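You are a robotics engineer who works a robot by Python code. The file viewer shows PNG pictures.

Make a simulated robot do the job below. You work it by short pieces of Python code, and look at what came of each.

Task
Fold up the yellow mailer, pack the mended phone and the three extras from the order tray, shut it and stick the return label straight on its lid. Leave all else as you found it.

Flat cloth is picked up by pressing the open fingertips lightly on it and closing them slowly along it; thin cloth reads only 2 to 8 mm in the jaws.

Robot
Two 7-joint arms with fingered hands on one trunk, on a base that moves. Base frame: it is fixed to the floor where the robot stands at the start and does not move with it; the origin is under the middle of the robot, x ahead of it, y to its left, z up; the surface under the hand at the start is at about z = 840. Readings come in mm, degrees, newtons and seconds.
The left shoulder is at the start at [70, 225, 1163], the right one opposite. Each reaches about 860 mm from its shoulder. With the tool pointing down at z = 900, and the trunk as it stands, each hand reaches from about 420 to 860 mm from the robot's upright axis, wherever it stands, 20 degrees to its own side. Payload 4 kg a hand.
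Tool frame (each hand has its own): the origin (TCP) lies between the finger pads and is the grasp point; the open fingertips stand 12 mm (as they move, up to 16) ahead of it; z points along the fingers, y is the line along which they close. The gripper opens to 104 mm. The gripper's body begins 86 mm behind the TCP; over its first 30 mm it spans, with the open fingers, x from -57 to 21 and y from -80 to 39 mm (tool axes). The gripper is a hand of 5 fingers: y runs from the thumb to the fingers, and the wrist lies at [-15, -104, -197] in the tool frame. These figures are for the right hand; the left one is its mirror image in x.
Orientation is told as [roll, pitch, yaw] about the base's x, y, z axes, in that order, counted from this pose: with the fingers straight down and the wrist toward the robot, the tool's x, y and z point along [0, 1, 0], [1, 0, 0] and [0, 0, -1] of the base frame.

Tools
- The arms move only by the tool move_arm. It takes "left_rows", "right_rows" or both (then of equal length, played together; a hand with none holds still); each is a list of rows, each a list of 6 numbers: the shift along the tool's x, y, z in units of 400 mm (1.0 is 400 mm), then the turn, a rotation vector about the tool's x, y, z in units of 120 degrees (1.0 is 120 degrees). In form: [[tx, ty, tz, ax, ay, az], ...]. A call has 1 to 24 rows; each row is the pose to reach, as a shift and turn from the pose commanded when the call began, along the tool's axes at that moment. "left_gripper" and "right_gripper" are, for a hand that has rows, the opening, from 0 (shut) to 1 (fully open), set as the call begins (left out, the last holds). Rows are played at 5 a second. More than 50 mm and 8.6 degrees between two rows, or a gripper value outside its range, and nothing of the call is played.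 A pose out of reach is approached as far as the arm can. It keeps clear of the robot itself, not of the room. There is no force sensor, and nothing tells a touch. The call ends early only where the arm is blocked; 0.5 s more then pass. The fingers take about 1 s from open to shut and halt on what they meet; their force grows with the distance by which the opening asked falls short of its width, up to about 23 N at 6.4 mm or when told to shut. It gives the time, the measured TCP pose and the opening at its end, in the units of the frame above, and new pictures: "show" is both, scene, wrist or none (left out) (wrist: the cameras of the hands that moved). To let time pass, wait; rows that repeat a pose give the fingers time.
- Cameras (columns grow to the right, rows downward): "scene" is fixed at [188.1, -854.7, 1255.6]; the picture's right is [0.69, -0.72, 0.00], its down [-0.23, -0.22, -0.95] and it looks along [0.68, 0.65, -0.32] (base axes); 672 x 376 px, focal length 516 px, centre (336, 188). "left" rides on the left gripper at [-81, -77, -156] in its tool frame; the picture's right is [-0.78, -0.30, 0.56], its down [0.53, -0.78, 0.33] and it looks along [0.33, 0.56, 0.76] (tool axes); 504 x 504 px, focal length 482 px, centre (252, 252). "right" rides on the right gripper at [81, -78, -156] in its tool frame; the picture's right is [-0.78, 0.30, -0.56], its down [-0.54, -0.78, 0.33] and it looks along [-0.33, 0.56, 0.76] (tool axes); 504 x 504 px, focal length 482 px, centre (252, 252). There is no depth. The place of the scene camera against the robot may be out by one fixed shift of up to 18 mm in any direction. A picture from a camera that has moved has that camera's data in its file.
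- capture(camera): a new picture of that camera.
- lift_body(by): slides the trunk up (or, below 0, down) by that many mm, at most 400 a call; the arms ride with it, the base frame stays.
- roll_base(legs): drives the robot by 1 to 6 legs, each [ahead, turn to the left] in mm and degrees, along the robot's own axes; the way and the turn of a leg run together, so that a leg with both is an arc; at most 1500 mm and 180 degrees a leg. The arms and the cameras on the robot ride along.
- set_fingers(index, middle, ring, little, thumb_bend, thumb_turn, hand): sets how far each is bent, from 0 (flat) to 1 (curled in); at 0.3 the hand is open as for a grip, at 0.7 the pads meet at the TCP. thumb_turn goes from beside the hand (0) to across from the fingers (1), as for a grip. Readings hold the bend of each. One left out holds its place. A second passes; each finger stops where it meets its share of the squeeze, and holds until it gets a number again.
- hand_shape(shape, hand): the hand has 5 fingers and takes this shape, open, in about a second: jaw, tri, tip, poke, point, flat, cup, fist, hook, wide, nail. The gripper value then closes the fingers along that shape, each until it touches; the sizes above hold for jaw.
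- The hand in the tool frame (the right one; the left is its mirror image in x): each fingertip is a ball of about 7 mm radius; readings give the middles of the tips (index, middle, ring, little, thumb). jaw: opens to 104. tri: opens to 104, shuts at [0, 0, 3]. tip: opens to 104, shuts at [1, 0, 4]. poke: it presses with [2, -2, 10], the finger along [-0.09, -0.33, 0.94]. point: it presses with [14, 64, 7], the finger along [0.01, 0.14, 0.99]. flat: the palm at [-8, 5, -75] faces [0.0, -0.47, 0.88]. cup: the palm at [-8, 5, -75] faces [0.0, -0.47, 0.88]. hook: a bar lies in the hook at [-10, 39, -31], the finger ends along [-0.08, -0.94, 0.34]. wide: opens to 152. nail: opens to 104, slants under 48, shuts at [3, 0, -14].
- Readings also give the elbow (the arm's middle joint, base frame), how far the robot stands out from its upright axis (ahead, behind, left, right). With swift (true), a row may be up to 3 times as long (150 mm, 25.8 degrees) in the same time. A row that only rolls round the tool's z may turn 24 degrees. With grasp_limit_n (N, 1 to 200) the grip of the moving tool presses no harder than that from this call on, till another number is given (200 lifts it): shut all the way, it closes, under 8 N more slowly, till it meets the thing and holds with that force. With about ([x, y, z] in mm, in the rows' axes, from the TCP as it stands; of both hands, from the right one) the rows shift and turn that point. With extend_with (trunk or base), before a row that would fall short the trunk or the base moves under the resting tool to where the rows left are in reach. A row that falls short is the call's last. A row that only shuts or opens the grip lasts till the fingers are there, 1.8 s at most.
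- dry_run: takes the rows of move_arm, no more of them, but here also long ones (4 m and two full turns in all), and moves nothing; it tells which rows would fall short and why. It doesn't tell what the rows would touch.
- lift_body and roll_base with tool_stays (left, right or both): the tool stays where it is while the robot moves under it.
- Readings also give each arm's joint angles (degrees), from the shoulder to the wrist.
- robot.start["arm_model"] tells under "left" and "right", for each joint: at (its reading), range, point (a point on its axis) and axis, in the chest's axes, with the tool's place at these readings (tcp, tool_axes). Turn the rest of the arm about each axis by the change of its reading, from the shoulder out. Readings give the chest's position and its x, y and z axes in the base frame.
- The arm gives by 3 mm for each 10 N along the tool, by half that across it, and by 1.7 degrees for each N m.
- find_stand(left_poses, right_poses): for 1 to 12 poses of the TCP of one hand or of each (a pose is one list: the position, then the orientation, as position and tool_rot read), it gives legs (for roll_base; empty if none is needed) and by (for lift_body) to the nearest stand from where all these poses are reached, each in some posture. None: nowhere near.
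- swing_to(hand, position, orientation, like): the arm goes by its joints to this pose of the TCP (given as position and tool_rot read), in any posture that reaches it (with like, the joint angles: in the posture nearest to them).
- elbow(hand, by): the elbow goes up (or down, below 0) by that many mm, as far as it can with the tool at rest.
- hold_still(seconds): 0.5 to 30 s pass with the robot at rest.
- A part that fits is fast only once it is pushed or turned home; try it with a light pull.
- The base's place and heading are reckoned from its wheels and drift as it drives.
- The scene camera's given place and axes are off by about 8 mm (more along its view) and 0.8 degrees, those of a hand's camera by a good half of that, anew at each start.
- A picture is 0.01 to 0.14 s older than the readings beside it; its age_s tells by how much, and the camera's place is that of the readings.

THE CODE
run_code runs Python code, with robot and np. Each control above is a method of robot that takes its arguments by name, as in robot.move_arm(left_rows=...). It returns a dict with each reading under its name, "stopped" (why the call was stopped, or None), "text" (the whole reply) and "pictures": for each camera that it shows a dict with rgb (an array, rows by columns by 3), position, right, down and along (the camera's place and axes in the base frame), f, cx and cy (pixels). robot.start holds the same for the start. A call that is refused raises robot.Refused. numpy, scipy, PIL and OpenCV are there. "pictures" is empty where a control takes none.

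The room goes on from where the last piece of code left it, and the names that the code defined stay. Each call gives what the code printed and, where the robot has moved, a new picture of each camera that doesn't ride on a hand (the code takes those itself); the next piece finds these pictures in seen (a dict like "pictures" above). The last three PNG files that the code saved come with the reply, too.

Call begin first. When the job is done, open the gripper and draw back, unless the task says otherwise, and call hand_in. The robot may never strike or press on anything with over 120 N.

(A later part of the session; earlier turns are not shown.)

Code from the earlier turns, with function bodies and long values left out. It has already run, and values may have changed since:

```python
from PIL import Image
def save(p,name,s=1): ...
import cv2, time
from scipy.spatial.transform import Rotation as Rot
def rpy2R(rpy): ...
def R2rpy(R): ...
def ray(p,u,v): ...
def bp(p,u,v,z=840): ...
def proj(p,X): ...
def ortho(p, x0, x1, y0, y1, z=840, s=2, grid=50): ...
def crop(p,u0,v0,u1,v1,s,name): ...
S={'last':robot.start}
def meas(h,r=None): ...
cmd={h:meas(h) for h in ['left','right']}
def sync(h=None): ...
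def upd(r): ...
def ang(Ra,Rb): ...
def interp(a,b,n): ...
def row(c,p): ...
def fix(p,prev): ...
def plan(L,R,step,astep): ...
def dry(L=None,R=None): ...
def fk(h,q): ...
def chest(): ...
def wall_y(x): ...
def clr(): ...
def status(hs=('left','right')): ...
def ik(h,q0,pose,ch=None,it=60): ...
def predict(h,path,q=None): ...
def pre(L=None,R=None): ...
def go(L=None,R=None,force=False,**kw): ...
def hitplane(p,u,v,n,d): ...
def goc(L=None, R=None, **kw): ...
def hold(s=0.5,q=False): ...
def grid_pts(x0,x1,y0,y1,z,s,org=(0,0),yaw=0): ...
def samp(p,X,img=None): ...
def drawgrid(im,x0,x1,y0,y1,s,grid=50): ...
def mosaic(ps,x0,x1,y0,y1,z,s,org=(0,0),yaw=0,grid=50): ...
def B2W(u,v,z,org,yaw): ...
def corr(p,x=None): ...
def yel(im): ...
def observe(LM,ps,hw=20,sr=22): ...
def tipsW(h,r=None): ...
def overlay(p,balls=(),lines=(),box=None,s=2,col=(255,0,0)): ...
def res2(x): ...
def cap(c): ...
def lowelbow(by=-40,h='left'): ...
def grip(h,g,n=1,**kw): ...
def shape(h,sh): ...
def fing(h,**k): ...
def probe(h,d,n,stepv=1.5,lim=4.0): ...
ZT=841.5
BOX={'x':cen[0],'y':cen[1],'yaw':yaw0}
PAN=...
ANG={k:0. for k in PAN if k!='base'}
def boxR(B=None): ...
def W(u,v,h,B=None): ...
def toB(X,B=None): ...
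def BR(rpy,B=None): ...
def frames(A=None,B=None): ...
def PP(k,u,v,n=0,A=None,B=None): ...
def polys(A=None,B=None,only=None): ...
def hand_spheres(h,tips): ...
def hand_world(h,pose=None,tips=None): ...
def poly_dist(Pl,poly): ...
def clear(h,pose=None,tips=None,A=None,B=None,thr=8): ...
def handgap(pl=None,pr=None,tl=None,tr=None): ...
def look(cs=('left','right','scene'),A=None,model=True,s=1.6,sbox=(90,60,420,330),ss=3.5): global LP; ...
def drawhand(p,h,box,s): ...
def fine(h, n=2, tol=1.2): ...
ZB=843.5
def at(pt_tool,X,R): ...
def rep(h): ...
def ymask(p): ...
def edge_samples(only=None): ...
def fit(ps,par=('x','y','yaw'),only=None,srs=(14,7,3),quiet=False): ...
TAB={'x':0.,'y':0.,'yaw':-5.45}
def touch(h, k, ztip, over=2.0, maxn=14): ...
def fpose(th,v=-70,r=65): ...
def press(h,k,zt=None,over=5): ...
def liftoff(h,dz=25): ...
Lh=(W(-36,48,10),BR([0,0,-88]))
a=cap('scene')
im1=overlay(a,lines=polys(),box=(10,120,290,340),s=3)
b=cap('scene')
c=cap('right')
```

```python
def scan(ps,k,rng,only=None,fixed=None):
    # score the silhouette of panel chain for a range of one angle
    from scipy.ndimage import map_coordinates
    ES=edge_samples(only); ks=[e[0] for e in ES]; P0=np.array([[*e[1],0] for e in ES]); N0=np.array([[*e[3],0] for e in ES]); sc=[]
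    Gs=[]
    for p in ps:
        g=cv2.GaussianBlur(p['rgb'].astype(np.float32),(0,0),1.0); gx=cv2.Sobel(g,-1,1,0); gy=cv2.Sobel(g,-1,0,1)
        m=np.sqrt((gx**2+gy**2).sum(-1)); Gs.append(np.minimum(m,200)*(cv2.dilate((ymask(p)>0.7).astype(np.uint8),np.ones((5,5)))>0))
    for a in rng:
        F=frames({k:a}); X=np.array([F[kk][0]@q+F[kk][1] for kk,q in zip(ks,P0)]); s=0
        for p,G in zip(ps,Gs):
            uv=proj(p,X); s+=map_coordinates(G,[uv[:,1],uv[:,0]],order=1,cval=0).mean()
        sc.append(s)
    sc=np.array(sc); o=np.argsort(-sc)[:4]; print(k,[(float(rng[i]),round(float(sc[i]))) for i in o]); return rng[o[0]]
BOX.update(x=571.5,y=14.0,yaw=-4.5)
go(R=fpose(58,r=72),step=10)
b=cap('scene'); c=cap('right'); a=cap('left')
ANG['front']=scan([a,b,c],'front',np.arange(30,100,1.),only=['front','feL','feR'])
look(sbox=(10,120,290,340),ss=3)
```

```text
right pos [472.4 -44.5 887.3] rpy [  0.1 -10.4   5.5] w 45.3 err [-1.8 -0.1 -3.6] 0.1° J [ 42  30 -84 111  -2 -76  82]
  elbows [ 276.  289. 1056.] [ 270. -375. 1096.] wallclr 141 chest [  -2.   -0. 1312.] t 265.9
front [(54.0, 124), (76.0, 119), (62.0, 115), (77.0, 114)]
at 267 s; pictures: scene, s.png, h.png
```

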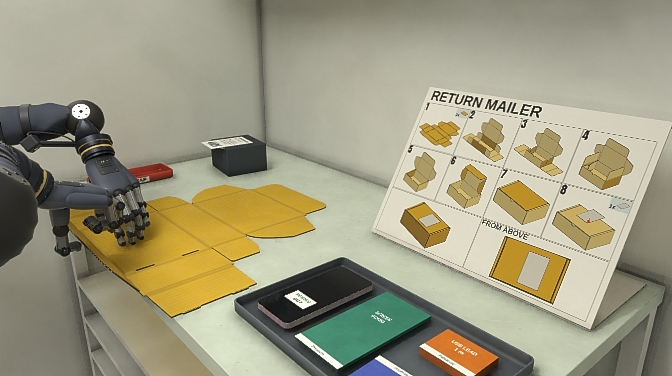

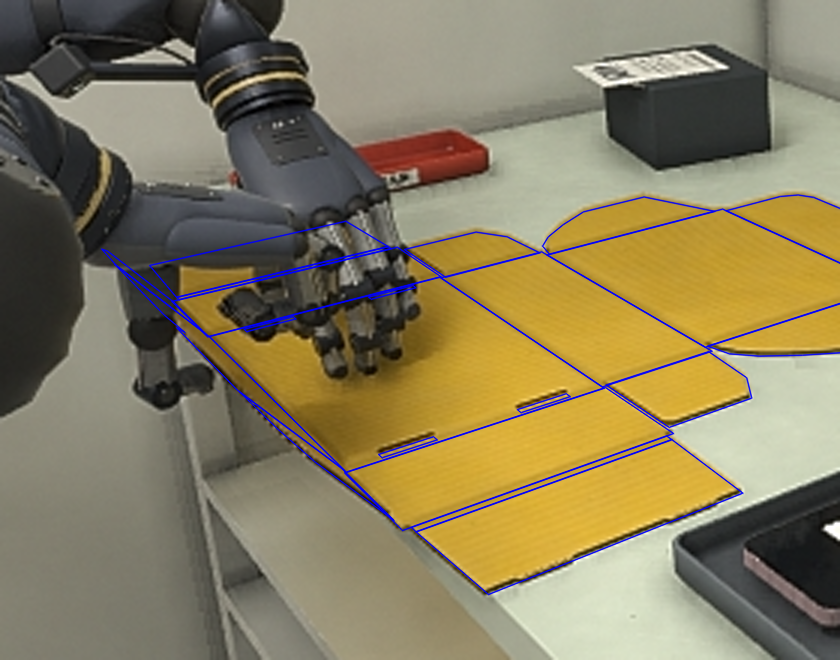

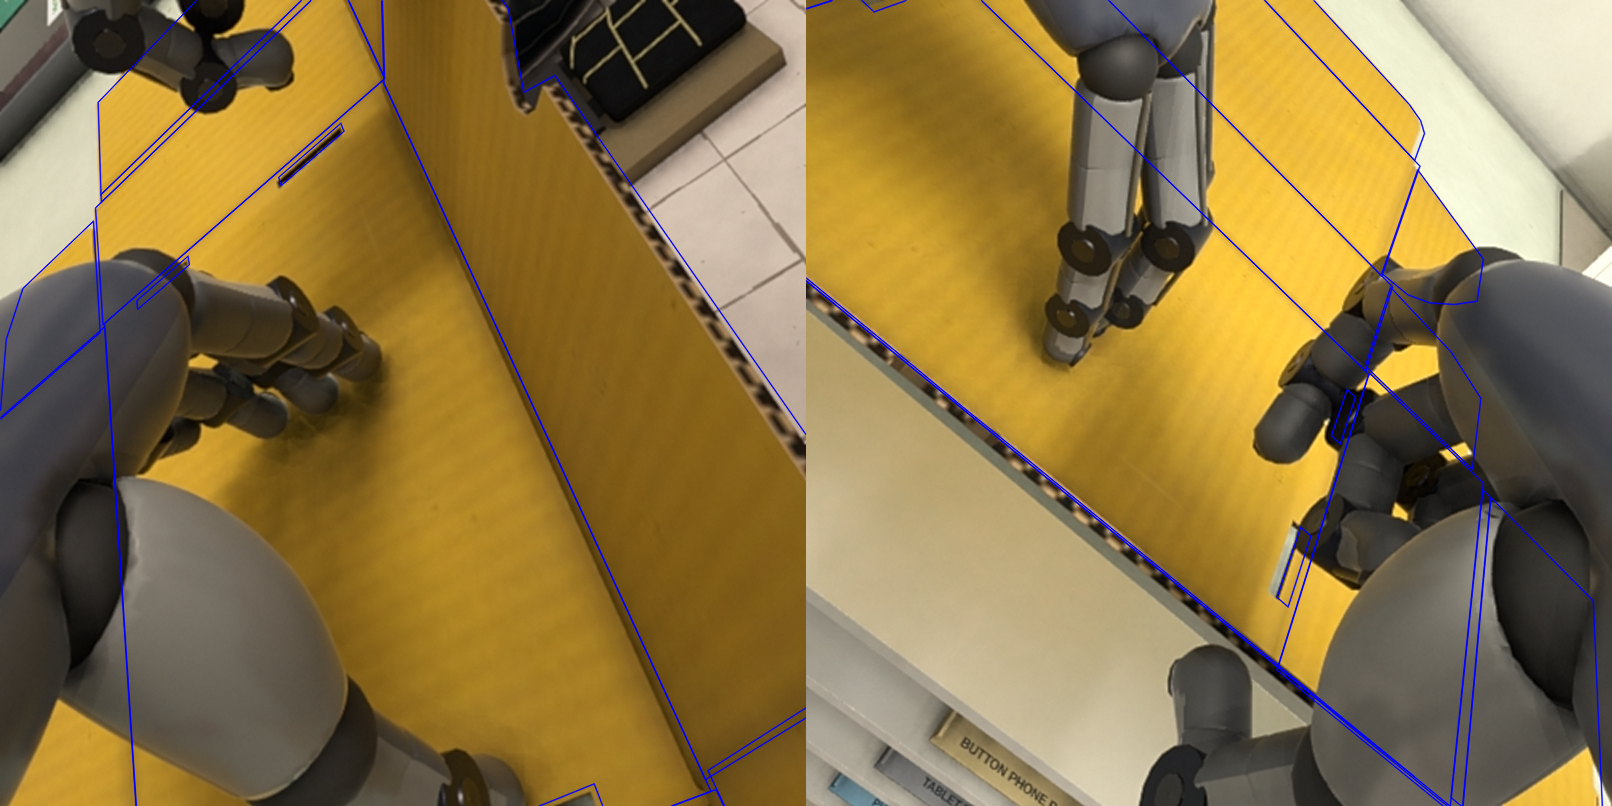

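```python
go(R=[fpose(t,r=62) for t in range(60,106,5)],step=12,quiet=True)
hold(15,True)
go(R=[fpose(t,r=r_) for t,r_ in [(95,63),(85,66),(75,69),(65,72),(58,72)]],step=10,quiet=True)
a=cap('left'); ANG['front']=scan([a,cap('right')],'front',np.arange(45,80,1.),only=['front'])
ANG['front']=54; look(('left','right'))
```

```text
front [(70.0, 74), (73.0, 74), (72.0, 68), (54.0, 59)]
at 289 s; pictures: scene, h.png
```

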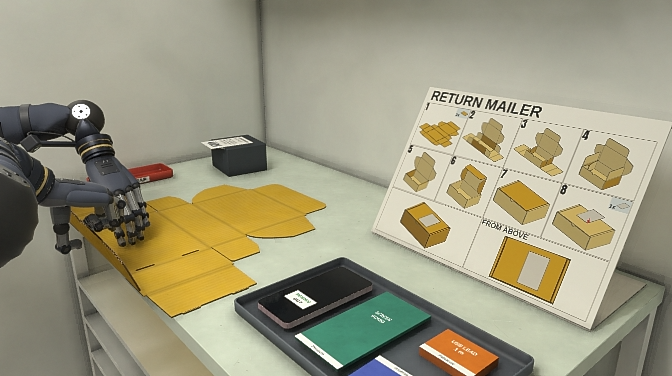

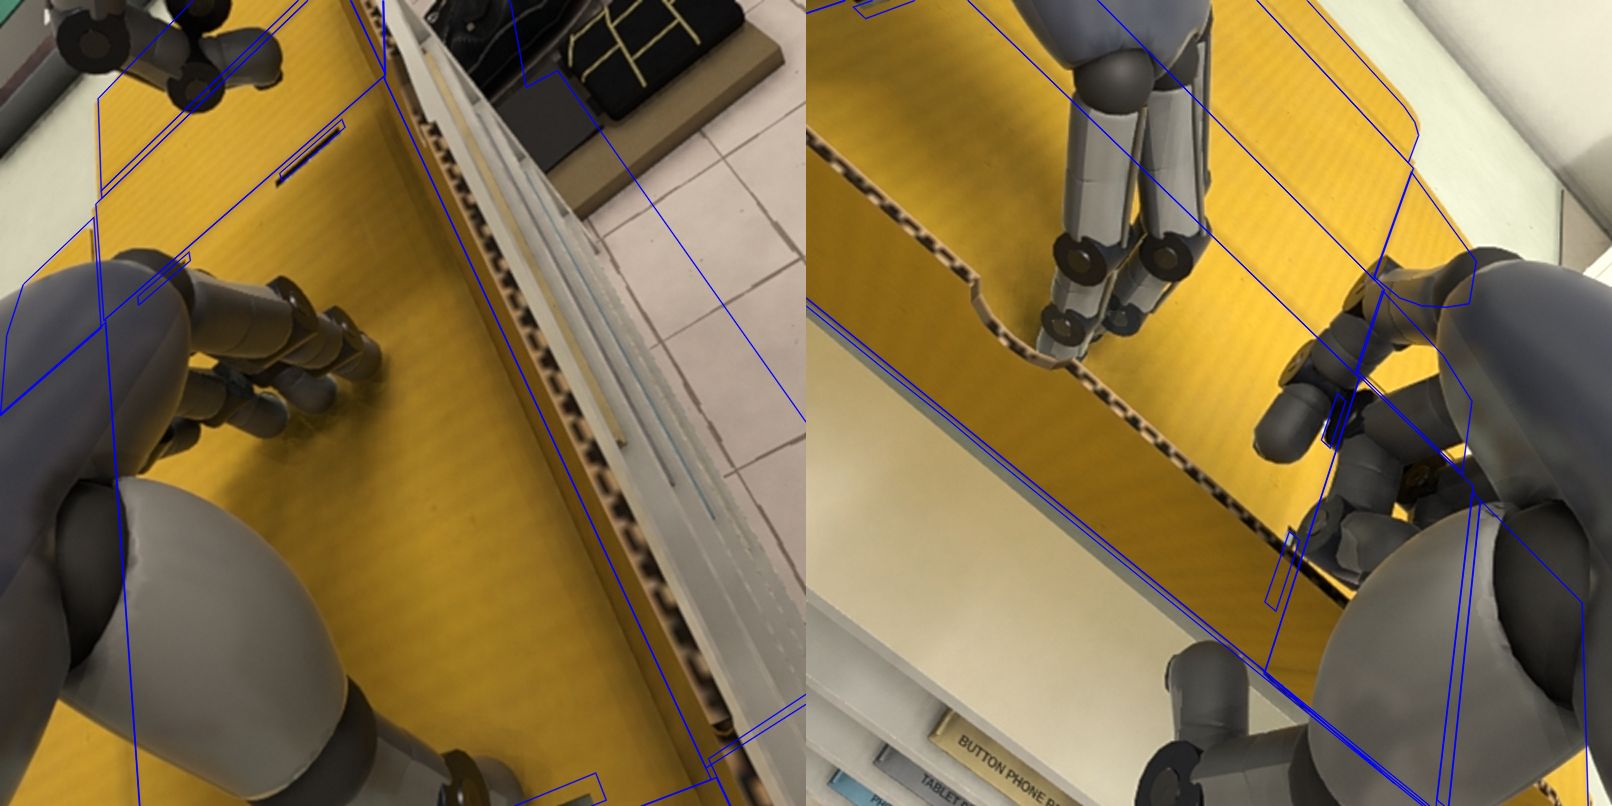

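```python
def edge_angle(p,k,uvpix,rng,pts):
    # angle at which the model edge (between two flat points) passes through a pixel
    best=[]
    for a in rng:
        q=proj(p,np.array([PP(k,*pt,0,{k:a}) for pt in pts])); d=q[1]-q[0]; n=np.array([d[1],-d[0]])/np.linalg.norm(d); best.append(abs((np.array(uvpix)-q[0])@n))
    return rng[int(np.argmin(best))]
ANG['front']=70
ims=[overlay(cap('right'),lines=polys(only=['front']),s=1.5)]
hold(25,True); ims.append(overlay(cap('right'),lines=polys(only=['front']),s=1.5))
Image.fromarray(np.hstack(ims)).save('a.png')
```

```text
at 317 s; pictures: scene, a.png
```

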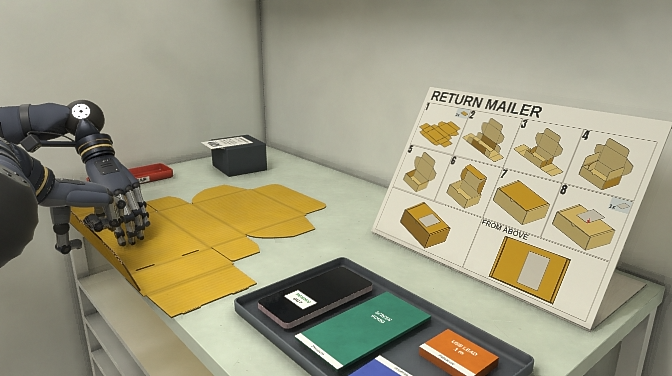

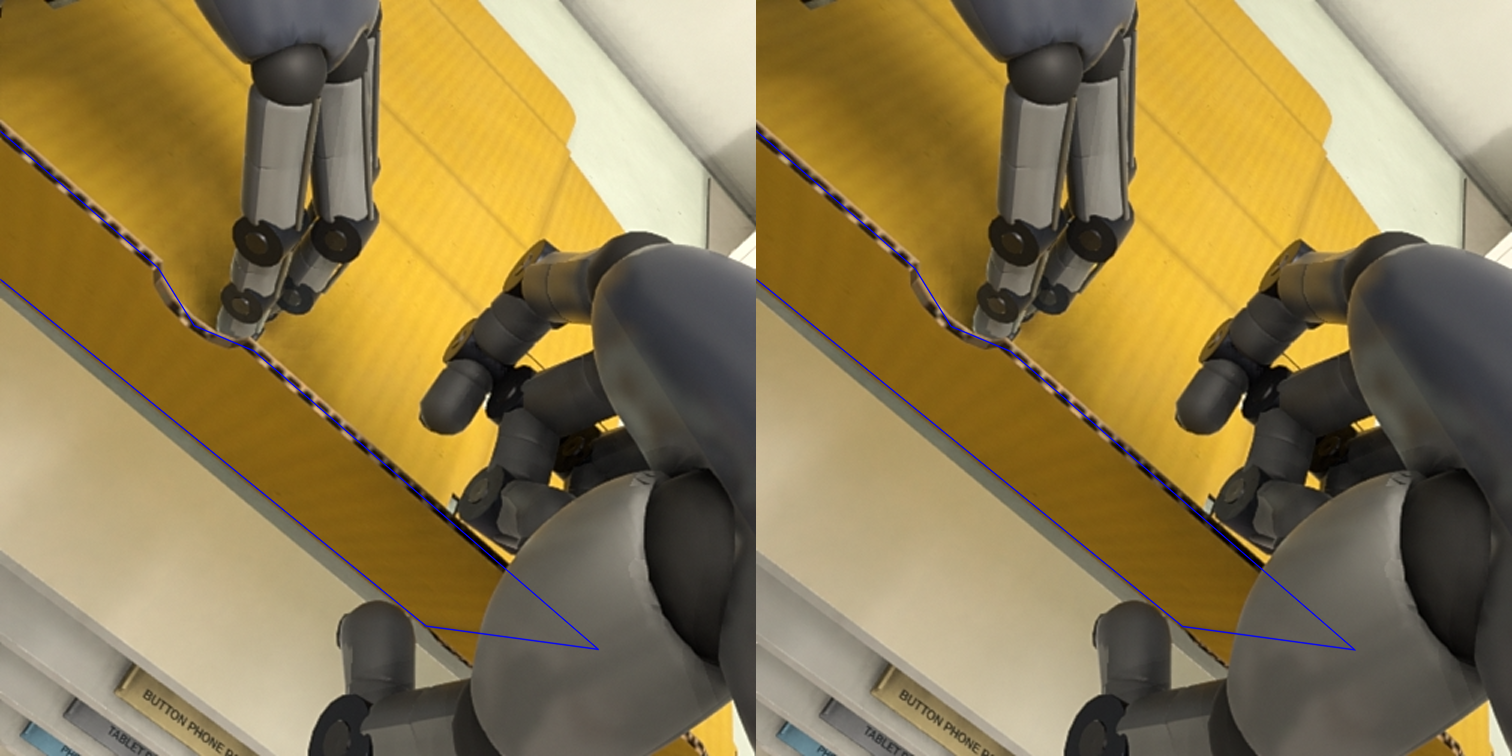

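```python
t0=time.time()
go(R=[fpose(t,r=62) for t in range(70,106,5)],step=12,quiet=True)
ANG['front']=98; ims=[overlay(cap('right'),lines=polys(only=['front']),s=1.5)]
hold(30,True); hold(30,True)
go(R=[fpose(t,r=r_) for t,r_ in [(95,63),(85,66),(75,69),(68,72)]],step=10,quiet=True)
ANG['front']=75; ims.append(overlay(cap('right'),lines=polys(only=['front']),s=1.5))
Image.fromarray(np.hstack(ims)).save('a.png'); print(time.time()-t0)
```

```text
128.54011344909668
at 383 s; pictures: scene, a.png
```

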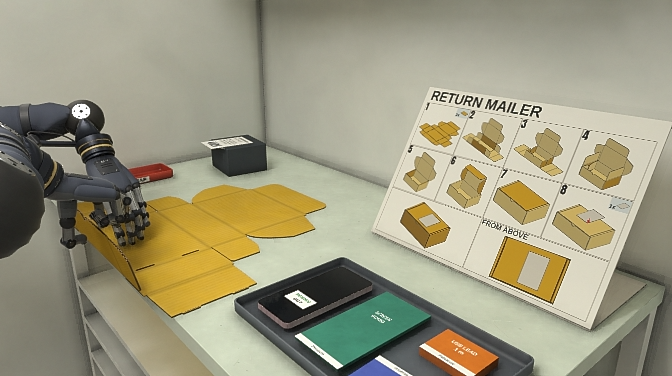

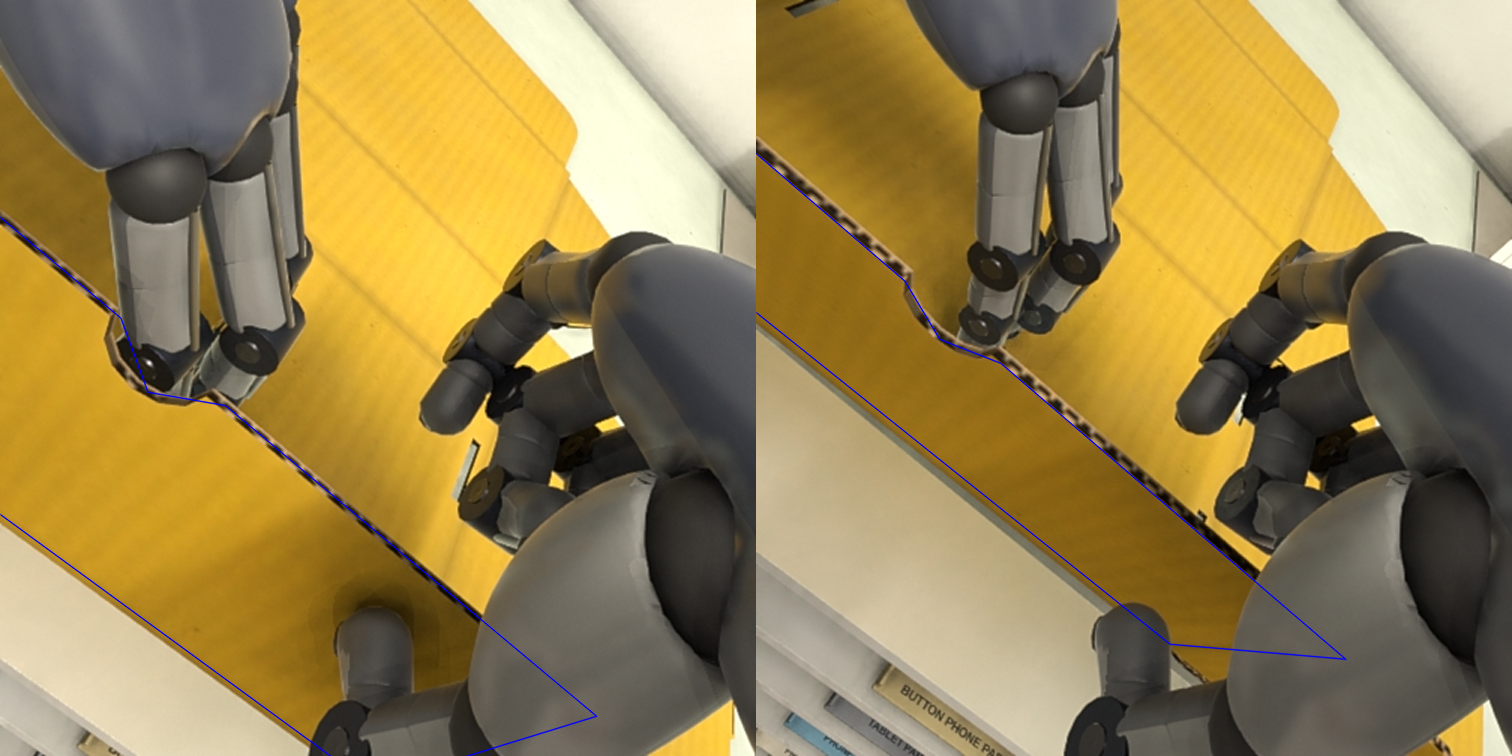

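```python
liftoff('left',22)
Lh=(W(-16,46,10),BR([0,0,-88]))
print(clear('left',Lh,A={'front':113},thr=15),handgap(Lh,fpose(120,r=62)))
go(L=(Lh[0]+[0,0,12],Lh[1])); press('left',1,over=8)
fit([cap('scene'),cap('right')])
go(R=[fpose(t,r=r_) for t,r_ in [(75,68),(85,64),(95,62),(105,62),(112,62),(119,62)]],step=6); rep('left')
ANG['front']=112; a=cap('scene'); fit([a],par=('x','y','yaw','front'),srs=(8,4,3))
ims=[overlay(cap('right'),lines=polys(only=['front']),s=1.5)]
hold(30,True)
go(R=[fpose(t,r=r_) for t,r_ in [(110,63),(100,66),(90,69),(82,72)]],step=10,quiet=True)
ANG['front']=89; a=cap('scene'); fit([a],par=('x','y','yaw','front'),srs=(8,4,3))
ims.append(overlay(cap('right'),lines=polys(only=['front']),s=1.5))
Image.fromarray(np.hstack(ims)).save('a.png'); look(('scene',),sbox=(10,120,290,340),ss=3)
```

```text
{'base': ('m3', -2.1), 'front': ('t1', 12.3), 'feL': ('t1', 14.2), 'sideL': ('t3', 7.4), 'table': ('m3', 0.9)} (30, 'm1', 'i3')
left pos [559.7  62.7 864.9] rpy [  0.1   0.  -92.9] w 101.3 err [ 0.5  1.6 -0.6] 0.4° J [ 40  12 -35  62  64 -79 -72]
  elbows [ 293.  280. 1072.] [ 276. -370. 1098.] wallclr 148 chest [-1.000e+00  1.000e+00  1.312e+03] t 386.8
left tips box [[-19.0, -12.3, 8.4], [-16.2, 105.5, 7.7]] tool [-6.1, 59.0, 1.9] [0.2, -58.6, 1.6] lag [1.4 0.8 3.8]
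fit {'x': 569.1, 'y': 14.3, 'yaw': -4.3} n [277, 83] med 1.08
right pos [538.  -50.1 889.9] rpy [-0.3 -7.8  6. ] w 47.1 err [-1.4 -0.5 -2. ] 0.4° J [ 48  28 -81 100   8 -69  75]
  elbows [ 290.  277. 1069.] [ 291. -362. 1111.] wallclr 151 chest [  -2.    0. 1313.] t 391.4
left tips box [[-17.0, -12.6, 8.7], [-13.9, 105.1, 7.2]] tool [-6.1, 59.0, 1.9] [0.2, -58.6, 1.6] lag [0.9 0.5 3.7]
fit {'x': 572.1, 'y': 13.8, 'yaw': -4.4, 'front': 111.2} n [315] med 0.50
fit {'x': 572.5, 'y': 14.1, 'yaw': -4.3, 'front': 86.1} n [300] med 0.50
at 423 s; pictures: scene, a.png, s.png
```

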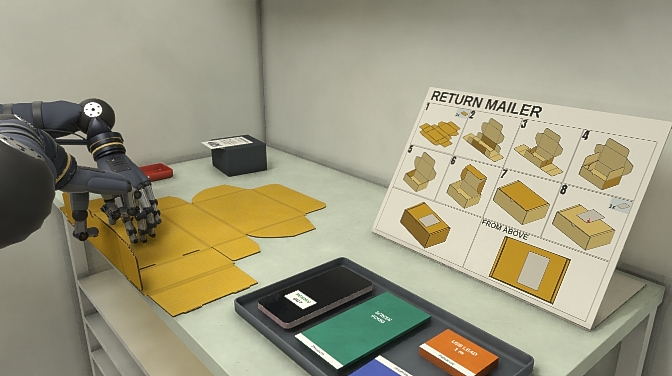

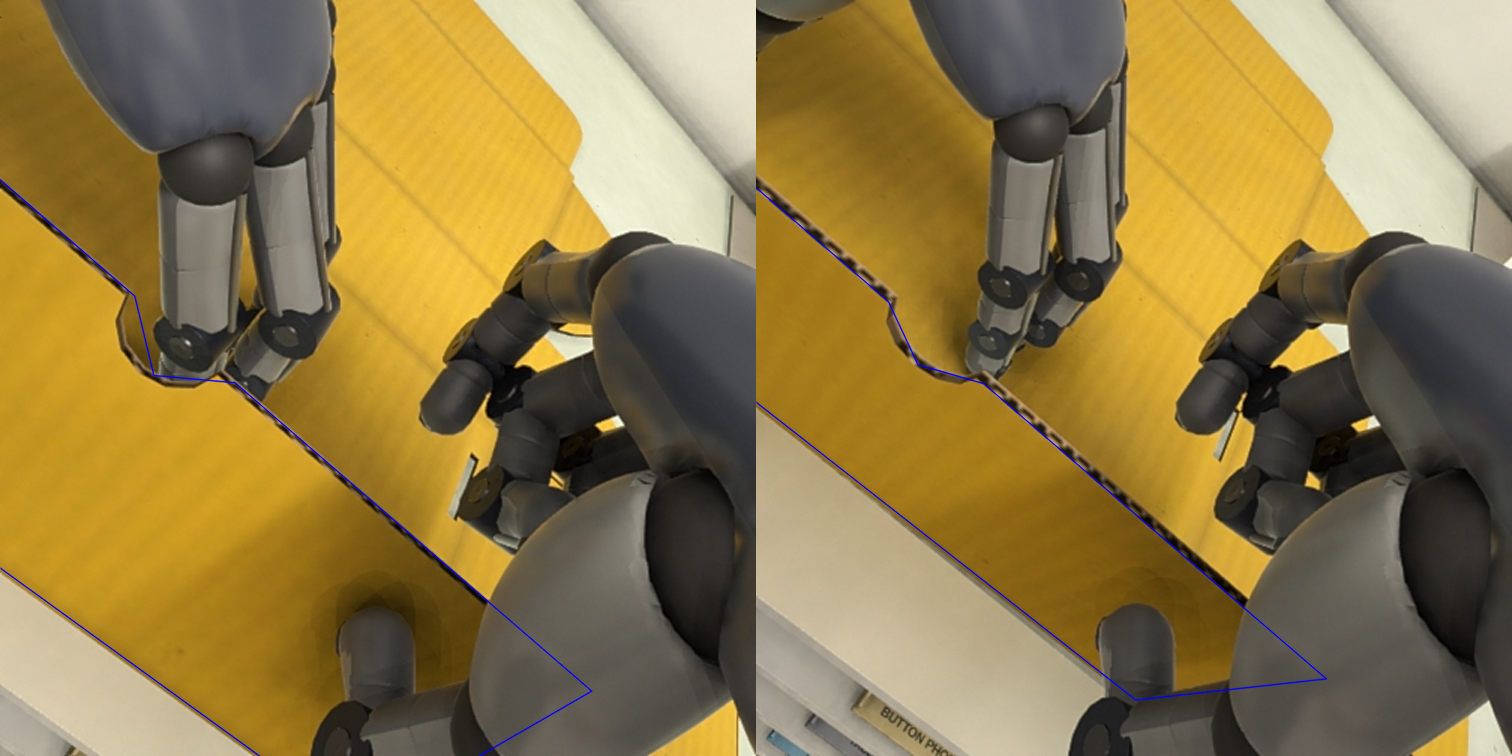

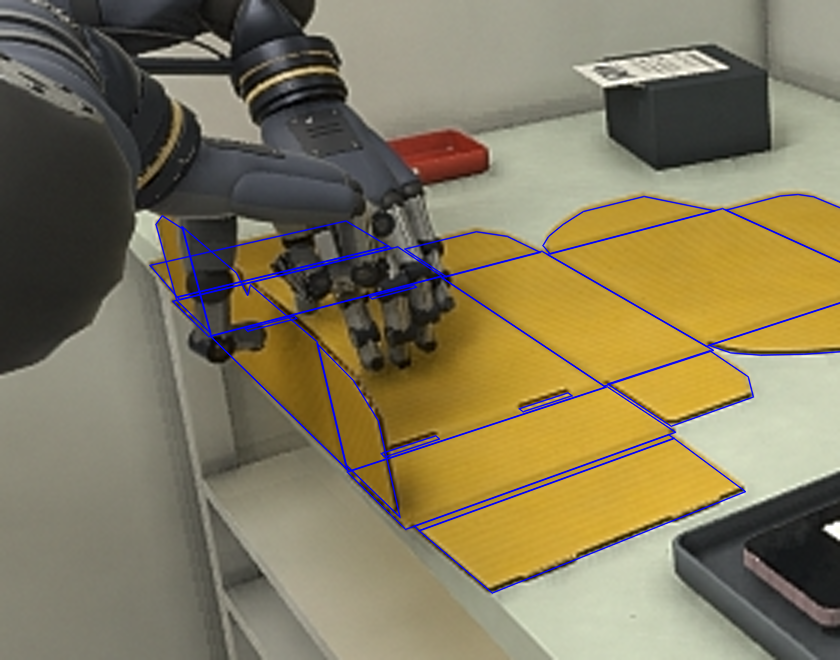

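```python
go(R=[(cmd['right'][0]+[-5,0,50],None),([520,-260,1000],[0,0,25])])
shape('right','flat'); r=fing('right',thumb_bend=0.0,thumb_turn=0.0); FS=np.array(r['right_fingertips']); print(FS)
hold(0.5,True)
b=cap('right'); c=cap('scene'); fit([b,c],par=('x','y','yaw','front'))
Image.fromarray(mosaic([b],-150,250,-400,100,ZT,2.2,(BOX['x'],BOX['y']),BOX['yaw'],grid=20)).save('a.png')
Image.fromarray(drawhand(c,'right',(40,30,340,260),4)).save('b.png')
```

```text
right pos [ 521.3 -258.4  998.6] rpy [-0.1  0.1 25.2] w 45.0 err [ 1.3  1.6 -1.4] 0.2° J [ 61  66 -76 112  59 -48  27]
  elbows [ 290.  276. 1067.] [ 203. -520. 1240.] wallclr 152 chest [-2.000e+00 -1.000e+00  1.311e+03] t 425.4
[[ 10.7  96.2 -23.7]
 [-11.2 106.5 -19.8]
 [-33.3  97.8 -23.4]
 [-55.3  75.5 -35.2]
 [104.7  -9.8 -71.5]]
fit {'x': 572.7, 'y': 15.5, 'yaw': -4.3, 'front': 87.3} n [74, 327] med 0.50
at 428 s; pictures: scene, a.png, b.png
```

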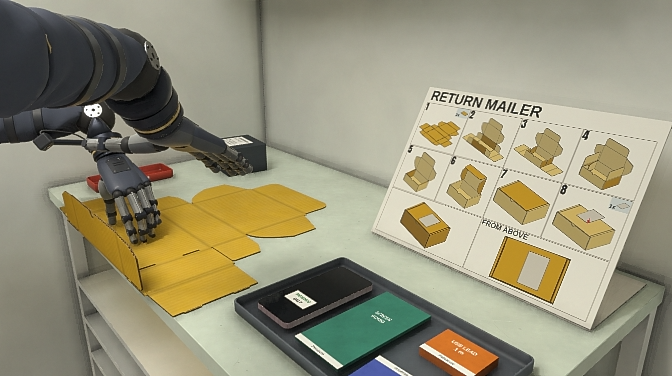

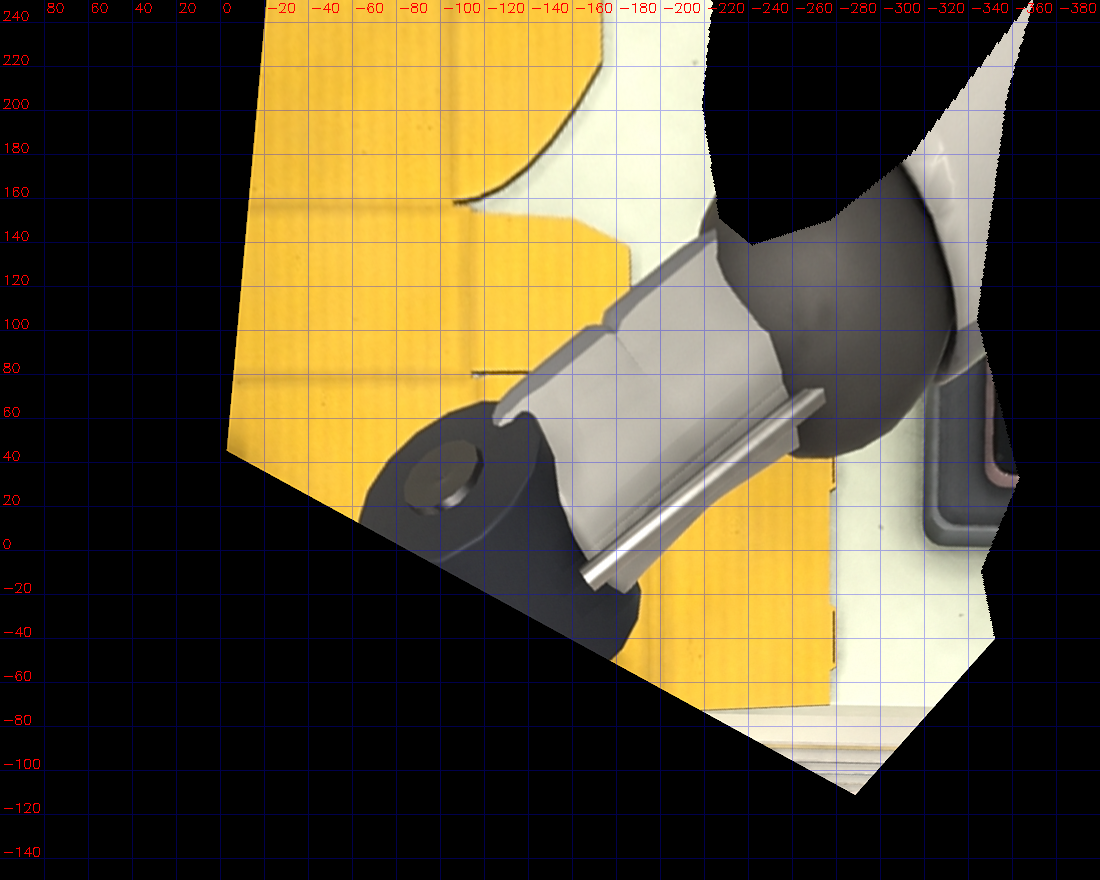

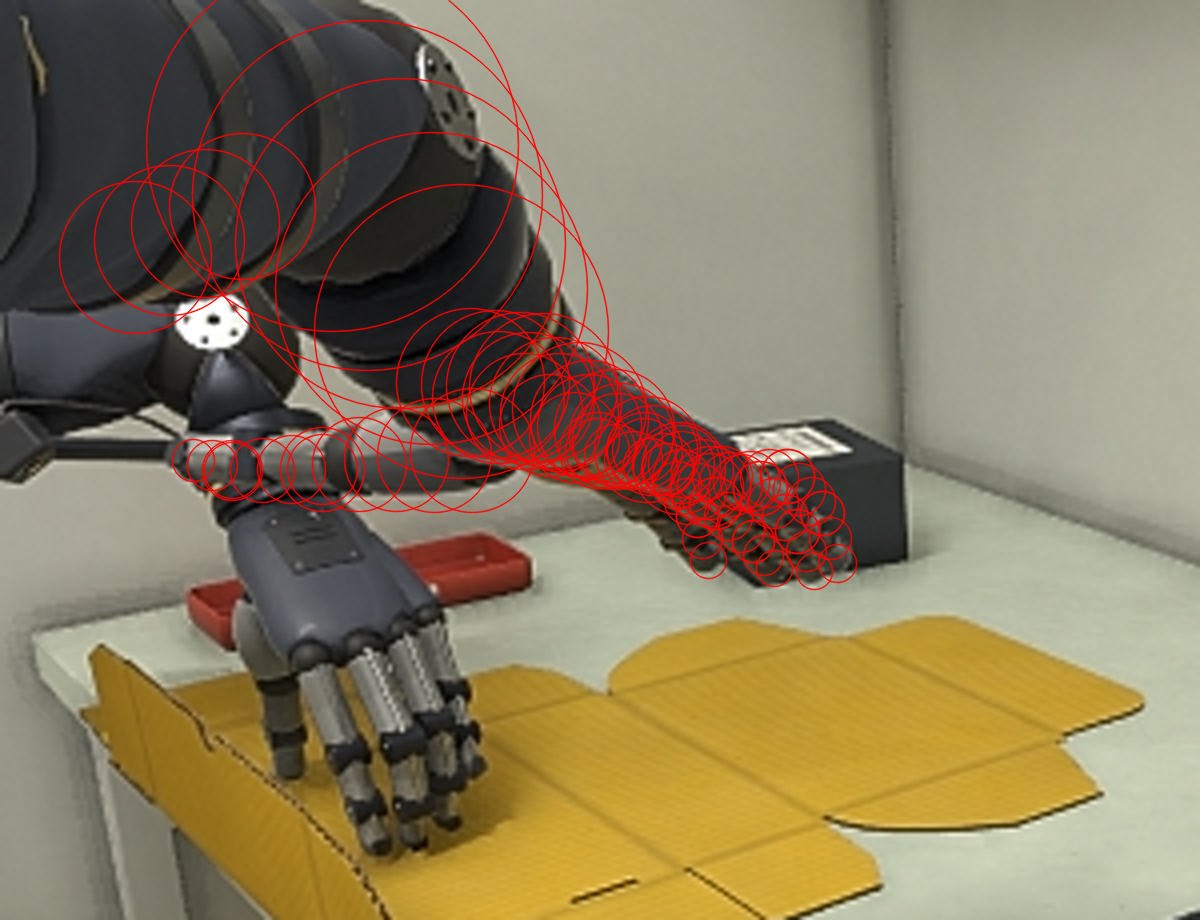

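```python
UE=503.5
def frames(A=None,B=None):
    B=B or BOX; A={**ANG,**(A or {})}; Rb=boxR(B); tb=np.array([B['x'],B['y'],ZB])
    if A.get('tilt',0):
        Rt=Rot.from_rotvec(boxR(TAB)@[0,-np.radians(A['tilt']),0]).as_matrix(); pv=W(UE,0,-2,TAB); tb=pv+Rt@(tb-pv); Rb=Rt@Rb
    F={'base':(Rb,tb)}
    for k,(par,hp,od,poly) in PAN.items():
        if par is None: continue
        ax=np.cross([od[0],od[1],0],[0,0,1.]); Ri=Rot.from_rotvec(ax*np.radians(A[k])).as_matrix(); h=np.array([hp[0],hp[1],0.])
        Rp,tp=F[par]; F[k]=(Rp@Ri,tp+Rp@(h-Ri@h))
    return F
ANG['tilt']=0.
B2=dict(BOX); d=boxR(TAB)@[-55,0,0]; B2['x']+=d[0]; B2['y']+=d[1]
def wristd(h,ps,ch):
    s=1 if h=='left' else -1
    return np.linalg.norm(ps[0]+ps[1]@[15*s,-104,-197]-(np.array(ch)+[70,225*s,0]))
Cs,rs_,nms=hand_spheres('right',FS)
def mind(ps,A,B,C,r,names):
    Cw=ps[0]+C@ps[1].T; F=frames(A,B); return {k:(poly_dist((Cw-F[k][1])@F[k][0],PAN[k][3])-r-1).min() for k in names},(Cw[:,2]-r-ZT).min()
for th in [20,35,55,75,95,113]:
    res_=[]
    for yaw in [70,80,90,100]:
        for pit in [-25,-15,-5,5]:
            for rol in [-30,-15,0,15]:
                R=boxR(B2)@Rot.from_euler('z',yaw,degrees=True).as_matrix()@rpy2R([rol,pit,0])
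                ps=at(FS[0],PP('back',136.5,-98,-9,{'back':th},B2),R)
                m,tb=mind(ps,{'back':th},B2,Cs,rs_,['back','lid','beR','wingR','sideR','inR'])
                res_.append((round(min(m.values()),1),yaw,pit,rol,round(tb),round(wristd('right',ps,(0,0,1190))),min(m,key=m.get)))
    res_=[q for q in res_ if q[4]>4 and q[5]<625]; res_.sort(key=lambda q:-q[0]); print(th,res_[:6])
```

```text
20 [(np.float64(-7.6), 70, 5, -30, 7, 468, 'back'), (np.float64(-7.6), 80, 5, -30, 7, 494, 'back'), (np.float64(-7.7), 80, -15, 0, 6, 593, 'back'), (np.float64(-7.7), 90, 5, -30, 7, 523, 'back'), (np.float64(-7.9), 100, 5, -30, 7, 555, 'back'), (np.float64(-8.2), 70, -15, 0, 6, 555, 'wingR')]
35 [(np.float64(-5.7), 70, -15, 15, 11, 589, 'back'), (np.float64(-6.0), 80, -25, 0, 18, 599, 'back'), (np.float64(-6.9), 70, -25, 15, 8, 603, 'back'), (np.float64(-7.2), 70, -25, 0, 18, 558, 'beR'), (np.float64(-7.5), 80, -15, 0, 21, 583, 'wingR'), (np.float64(-8.0), 70, 5, -15, 22, 495, 'back')]
55 [(np.float64(-5.8), 70, -15, 0, 38, 526, 'back'), (np.float64(-6.2), 70, -25, 0, 35, 540, 'back'), (np.float64(-6.2), 90, -25, -15, 14, 579, 'back'), (np.float64(-6.3), 80, -25, -15, 14, 539, 'back'), (np.float64(-6.6), 100, -15, -15, 33, 601, 'back'), (np.float64(-6.8), 90, -15, -15, 33, 562, 'wingR')]
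75 [(np.float64(0.9), 90, -5, 15, 39, 618, 'lid'), (np.float64(-1.6), 80, -25, 15, 36, 605, 'wingR'), (np.float64(-2.7), 100, -15, 0, 50, 623, 'wingR'), (np.float64(-2.8), 90, 5, 15, 39, 609, 'wingR'), (np.float64(-3.6), 80, -15, 15, 39, 591, 'wingR'), (np.float64(-5.2), 70, -25, 15, 36, 564, 'wingR')]
95 [(np.float64(1.0), 80, -25, 15, 41, 584, 'back'), (np.float64(1.0), 80, -15, 15, 44, 570, 'back'), (np.float64(1.0), 80, -5, 15, 44, 560, 'back'), (np.float64(1.0), 80, 5, 15, 44, 556, 'back'), (np.float64(1.0), 90, -25, 0, 52, 580, 'back'), (np.float64(1.0), 90, -25, 15, 41, 624, 'back')]
113 [(np.float64(1.0), 70, -25, 15, 40, 527, 'back'), (np.float64(1.0), 70, -15, 15, 43, 513, 'back'), (np.float64(1.0), 70, -5, 15, 42, 505, 'back'), (np.float64(1.0), 70, 5, 0, 49, 461, 'back'), (np.float64(1.0), 70, 5, 15, 42, 504, 'back'), (np.float64(1.0), 80, -25, 0, 50, 523, 'back')]
at 428 s; pictures: none, as the robot has not moved
```

```python
liftoff('left',22)
for i in range(2):
    r=upd(robot.lift_body(by=-55,tool_stays='both')); status()
    if clr()<40: break
# find where the left hand first touches the wall
ps=cmd['left']
for du in range(0,50,2):
    c=clear('left',(ps[0]+boxR()@[-du,0,0],ps[1]),thr=1)
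    if 'front' in c: print(du,c); break
ps2=(ps[0]+boxR(TAB)@[-du-55,0,0],ps[1]); pre(L=ps2); dry(L=ps2);
```

```text
left pos [559.4  62.2 870. ] rpy [  0.    0.  -92.7] w 101.2 err [ 0.2  1.1 -1.5] 0.2° J [ 41  14 -34  70  65 -85 -65]
right pos [ 522.3 -257.4  998.2] rpy [-0.2  0.2 25.1] w 167.8 err [ 2.3  2.6 -1.8] 0.3° J [ 67  67 -74 114  65 -54  25]
  elbows [ 296.  291. 1028.] [ 202. -524. 1210.] wallclr 137 chest [ 1.00e+00 -0.00e+00  1.26e+03] t 430.6
left pos [559.1  62.7 869.6] rpy [  0.    0.  -92.7] w 101.2 err [-0.1  1.6 -1.9] 0.2° J [ 45  15 -32  76  67 -90 -59]
right pos [ 522.  -257.1  997.8] rpy [-0.2  0.2 25.1] w 167.8 err [ 2.   2.9 -2.2] 0.3° J [ 73  68 -71 116  71 -61  24]
  elbows [307. 297. 986.] [ 206. -524. 1167.] wallclr 129 chest [1.000e+00 0.000e+00 1.203e+03] t 432.1
48 {'front': ('i1', -0.1)}
pred left J [ 31.  23. -31. 103.  67. -92. -47.] maxerr 0.0 elbow [244. 341. 946.] minwallclr 92
every row is in reach
left fingertips at the last pose, as now bent (base frame): [[448.0, 14.0, 867.0], [465.0, 13.0, 865.0], [481.0, 12.0, 869.0], [497.0, 14.0, 888.0], [459.0, 131.0, 867.0]]
at 432 s; pictures: scene
```

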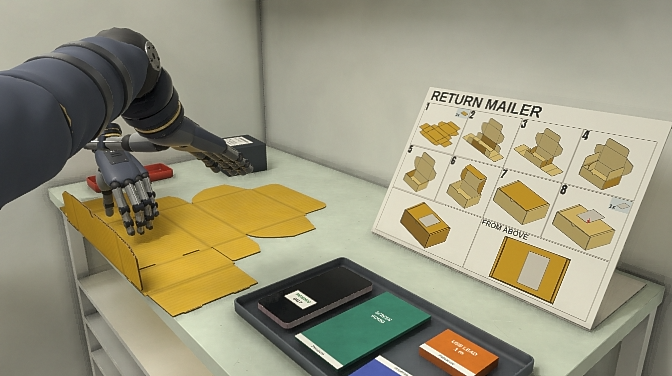

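```python
go(L=(ps2[0]+[0,0,-6],ps2[1]),step=7)
go(L=(cmd['left'][0]+boxR()@[8,0,0],None),step=7)
BOX.update(B2); c=cap('scene'); fit([c,cap('left')],par=('x','y','yaw','front')); print(toB(W(0,0,0),TAB)[0]-UE); rep('left')
look(('left','scene'),sbox=(0,120,330,360),ss=3)
```

```text
left pos [457.   72.2 863.6] rpy [  0.    0.  -92.7] w 100.3 err [ 0.4  1.3 -1.9] 0.2° J [ 30  23 -31 103  67 -91 -48]
  elbows [240. 342. 945.] [ 206. -524. 1167.] wallclr 91 chest [ 1.000e+00 -0.000e+00  1.203e+03] t 435.5
left pos [464.8  72.3 862.6] rpy [  0.    0.  -92.8] w 101.3 err [ 0.2  2.  -2.9] 0.3° J [ 31  22 -32 101  67 -91 -49]
  elbows [246. 338. 944.] [ 206. -524. 1167.] wallclr 94 chest [ 1.000e+00 -0.000e+00  1.203e+03] t 436.2
fit {'x': 518.3, 'y': 23.4, 'yaw': -5.4, 'front': 81.9} n [358, 128] med 0.55
10.238182409387264
left tips box [[-61.0, -14.3, 15.9], [-60.3, 102.2, 17.5]] tool [-5.8, 57.7, 3.2] [0.2, -58.6, 1.6] lag [ 0.2  2.  -2.9]
at 436 s; pictures: scene, s.png, h.png
```

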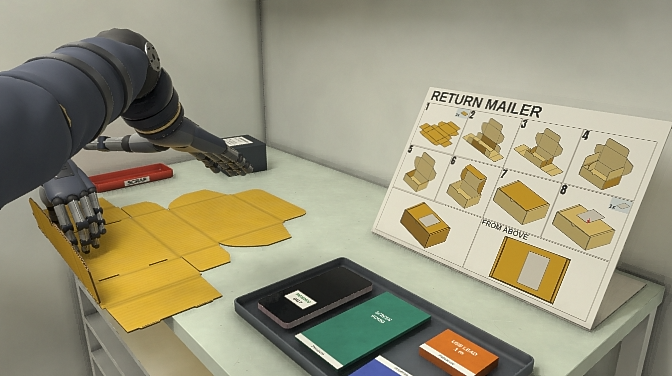

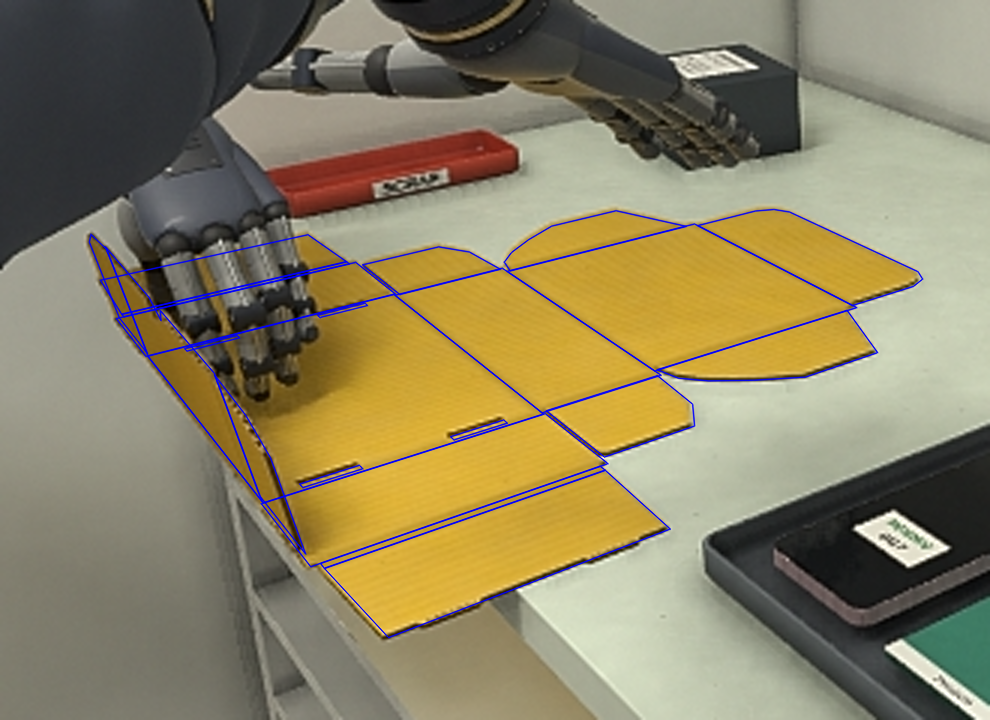

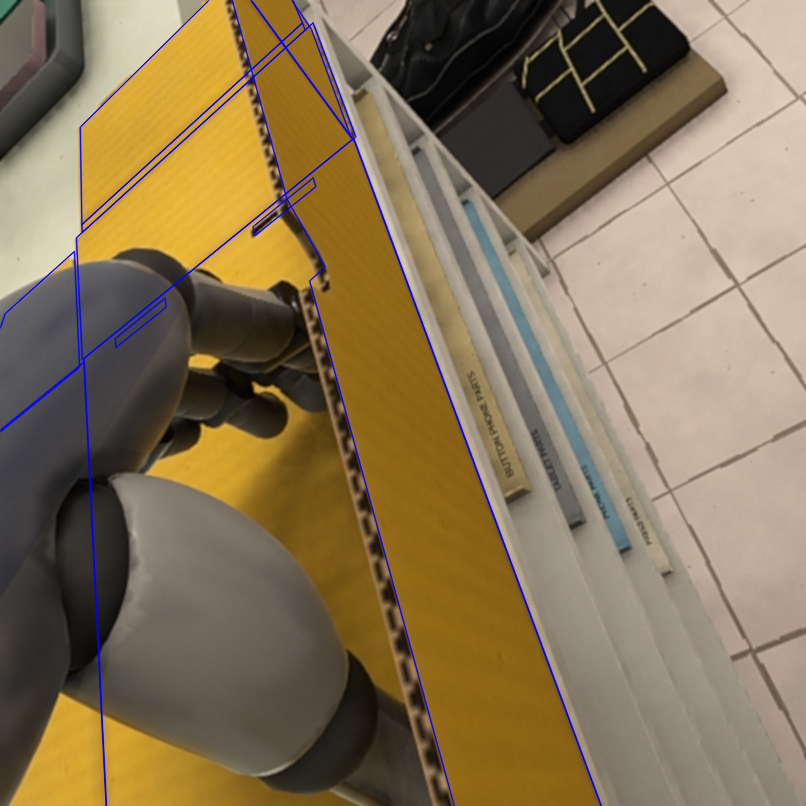

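```python
go(L=(cmd['left'][0]+boxR()@[6,0,14],None),step=7,quiet=True)
r=shape('left','tip'); TIPL=np.array(r['left_fingertips']); print(TIPL)
FS=np.array(S['last']['right_fingertips']); print(FS)
RB=BR([3,-14,84])
ent=lambda v,h=11,u=140: at(FS[0],W(u,v,h),RB)
path=[(ent(-215,110)[0],RB),ent(-215,14)]
pre(R=path); dry(R=path+[ent(-98)]); print(clear('right',ent(-215),thr=20),clear('right',ent(-130),A={'tilt':14},thr=10))
C,r_,nm=hand_world('right',ent(-215)); Cb=toB(C); m=Cb[:,1]-r_<-315; print('min height over tray',(Cb[m,2]-r_[m]).min())
```

```text
[[ -0.2  56.8   2.7]
 [  9.   -4.3 -44.8]
 [ 24.6  -6.8 -51.7]
 [ 37.7  -8.4 -57.8]
 [  0.2 -58.6   1.6]]
[[ 10.7  96.2 -23.7]
 [-11.2 106.5 -19.8]
 [-33.3  97.8 -23.4]
 [-55.3  75.5 -35.2]
 [106.9 -45.1 -88.4]]
pred right J [  64.   28.  -64.   19.  122.  -81. -102.] maxerr 0.0 elbow [ 342. -365. 1077.] 
every row is in reach
right fingertips at the last pose, as now bent (base frame): [[648.0, -86.0, 852.0], [672.0, -79.0, 848.0], [692.0, -92.0, 850.0], [709.0, -121.0, 855.0], [528.0, -218.0, 887.0]]
{'table': ('m3', 3.6)} {'beR': ('i2', -8.3), 'wingR': ('r2', 5.3), 'table': ('m3', 3.6)}
min height over tray 28.193054131689102
at 438 s; pictures: scene
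```

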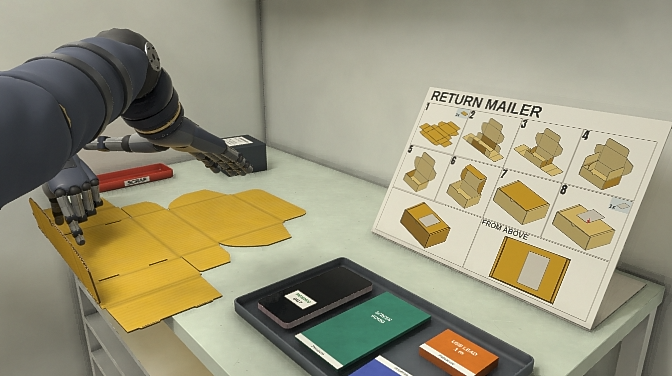

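```python
RB=BR([3,-12,74])
path=[(ent(-208,110,136)[0],RB),ent(-208,17,136)]
pre(R=path); C,r_,nm=hand_world('right',path[1]); Cb=toB(C); m=Cb[:,1]-r_<-315; print('min height over tray',(Cb[m,2]-r_[m]).min(),clear('right',path[1],A={'tilt':14},thr=12))
go(R=path); fine('right'); rep('right')
Ls=(W(-55,42,18),BR([0,0,-90])); go(L=Ls,step=10); fine('left')
for i in range(4):
    go(L=(cmd['left'][0]+[0,0,-4.2],None),step=2.5,quiet=True); rep('left')
ANG['tilt']=12; c=cap('scene'); fit([c],par=('x','y','yaw','tilt','back'),srs=(20,10,5,3))
look(('right','scene'),sbox=(0,120,330,360),ss=3)
```

```text
pred right J [ 56.  43. -64.  53. 121. -63. -81.] maxerr 0.1 elbow [ 282. -439. 1067.] 
min height over tray 37.3579770718004 {'table': ('m3', 9.2)}
right pos [ 610.2 -280.3  812.8] rpy [  3.  -12.   68.8] w 167.4 err [-0.3  2.5 -4. ] 0.2° J [ 55  42 -63  52 120 -63 -81]
  elbows [256. 340. 949.] [ 282. -437. 1061.] wallclr 91 chest [-0.000e+00 -1.000e+00  1.202e+03] t 440.8
right tips box [[136.1, -208.5, 17.0], [5.3, -330.2, 55.7]] tool [10.7, 96.2, -23.7] [106.9, -45.1, -88.4] lag [ 0.3 -0.6 -0. ]
left pos [466.6  70.2 859.8] rpy [  0.    0.  -95.3] w 102.4 err [-0.9 -0.2 -1.7] 0.1° J [ 32  22 -32  99  68 -92 -52]
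  elbows [254. 338. 951.] [ 281. -439. 1067.] wallclr 94 chest [-0.000e+00 -1.000e+00  1.202e+03] t 442.8
left tips box [[-54.4, -13.5, 8.7], [-54.2, 101.9, 10.3]] tool [-0.2, 56.8, 3.2] [0.2, -58.6, 1.6] lag [ 0.8  1.2 -1.9]
left tips box [[-54.3, -13.9, 4.7], [-54.0, 101.5, 6.3]] tool [-0.2, 56.8, 3.2] [0.2, -58.6, 1.6] lag [ 0.9  0.8 -1.7]
left tips box [[-54.6, -13.5, 1.9], [-54.4, 101.9, 3.5]] tool [-0.2, 56.8, 3.2] [0.2, -58.6, 1.6] lag [ 0.6  1.2 -0.3]
left tips box [[-55.5, -17.8, -1.6], [-55.6, 102.8, 0.0]] tool [-0.4, 60.7, 2.1] [-0.3, -59.9, 0.7] lag [-0.1  0.9 -0.6]
fit {'x': 515.9, 'y': 21.1, 'yaw': -5.6, 'tilt': 9.9, 'back': -3.7} n [140] med 0.39
at 447 s; pictures: scene, s.png, h.png
```

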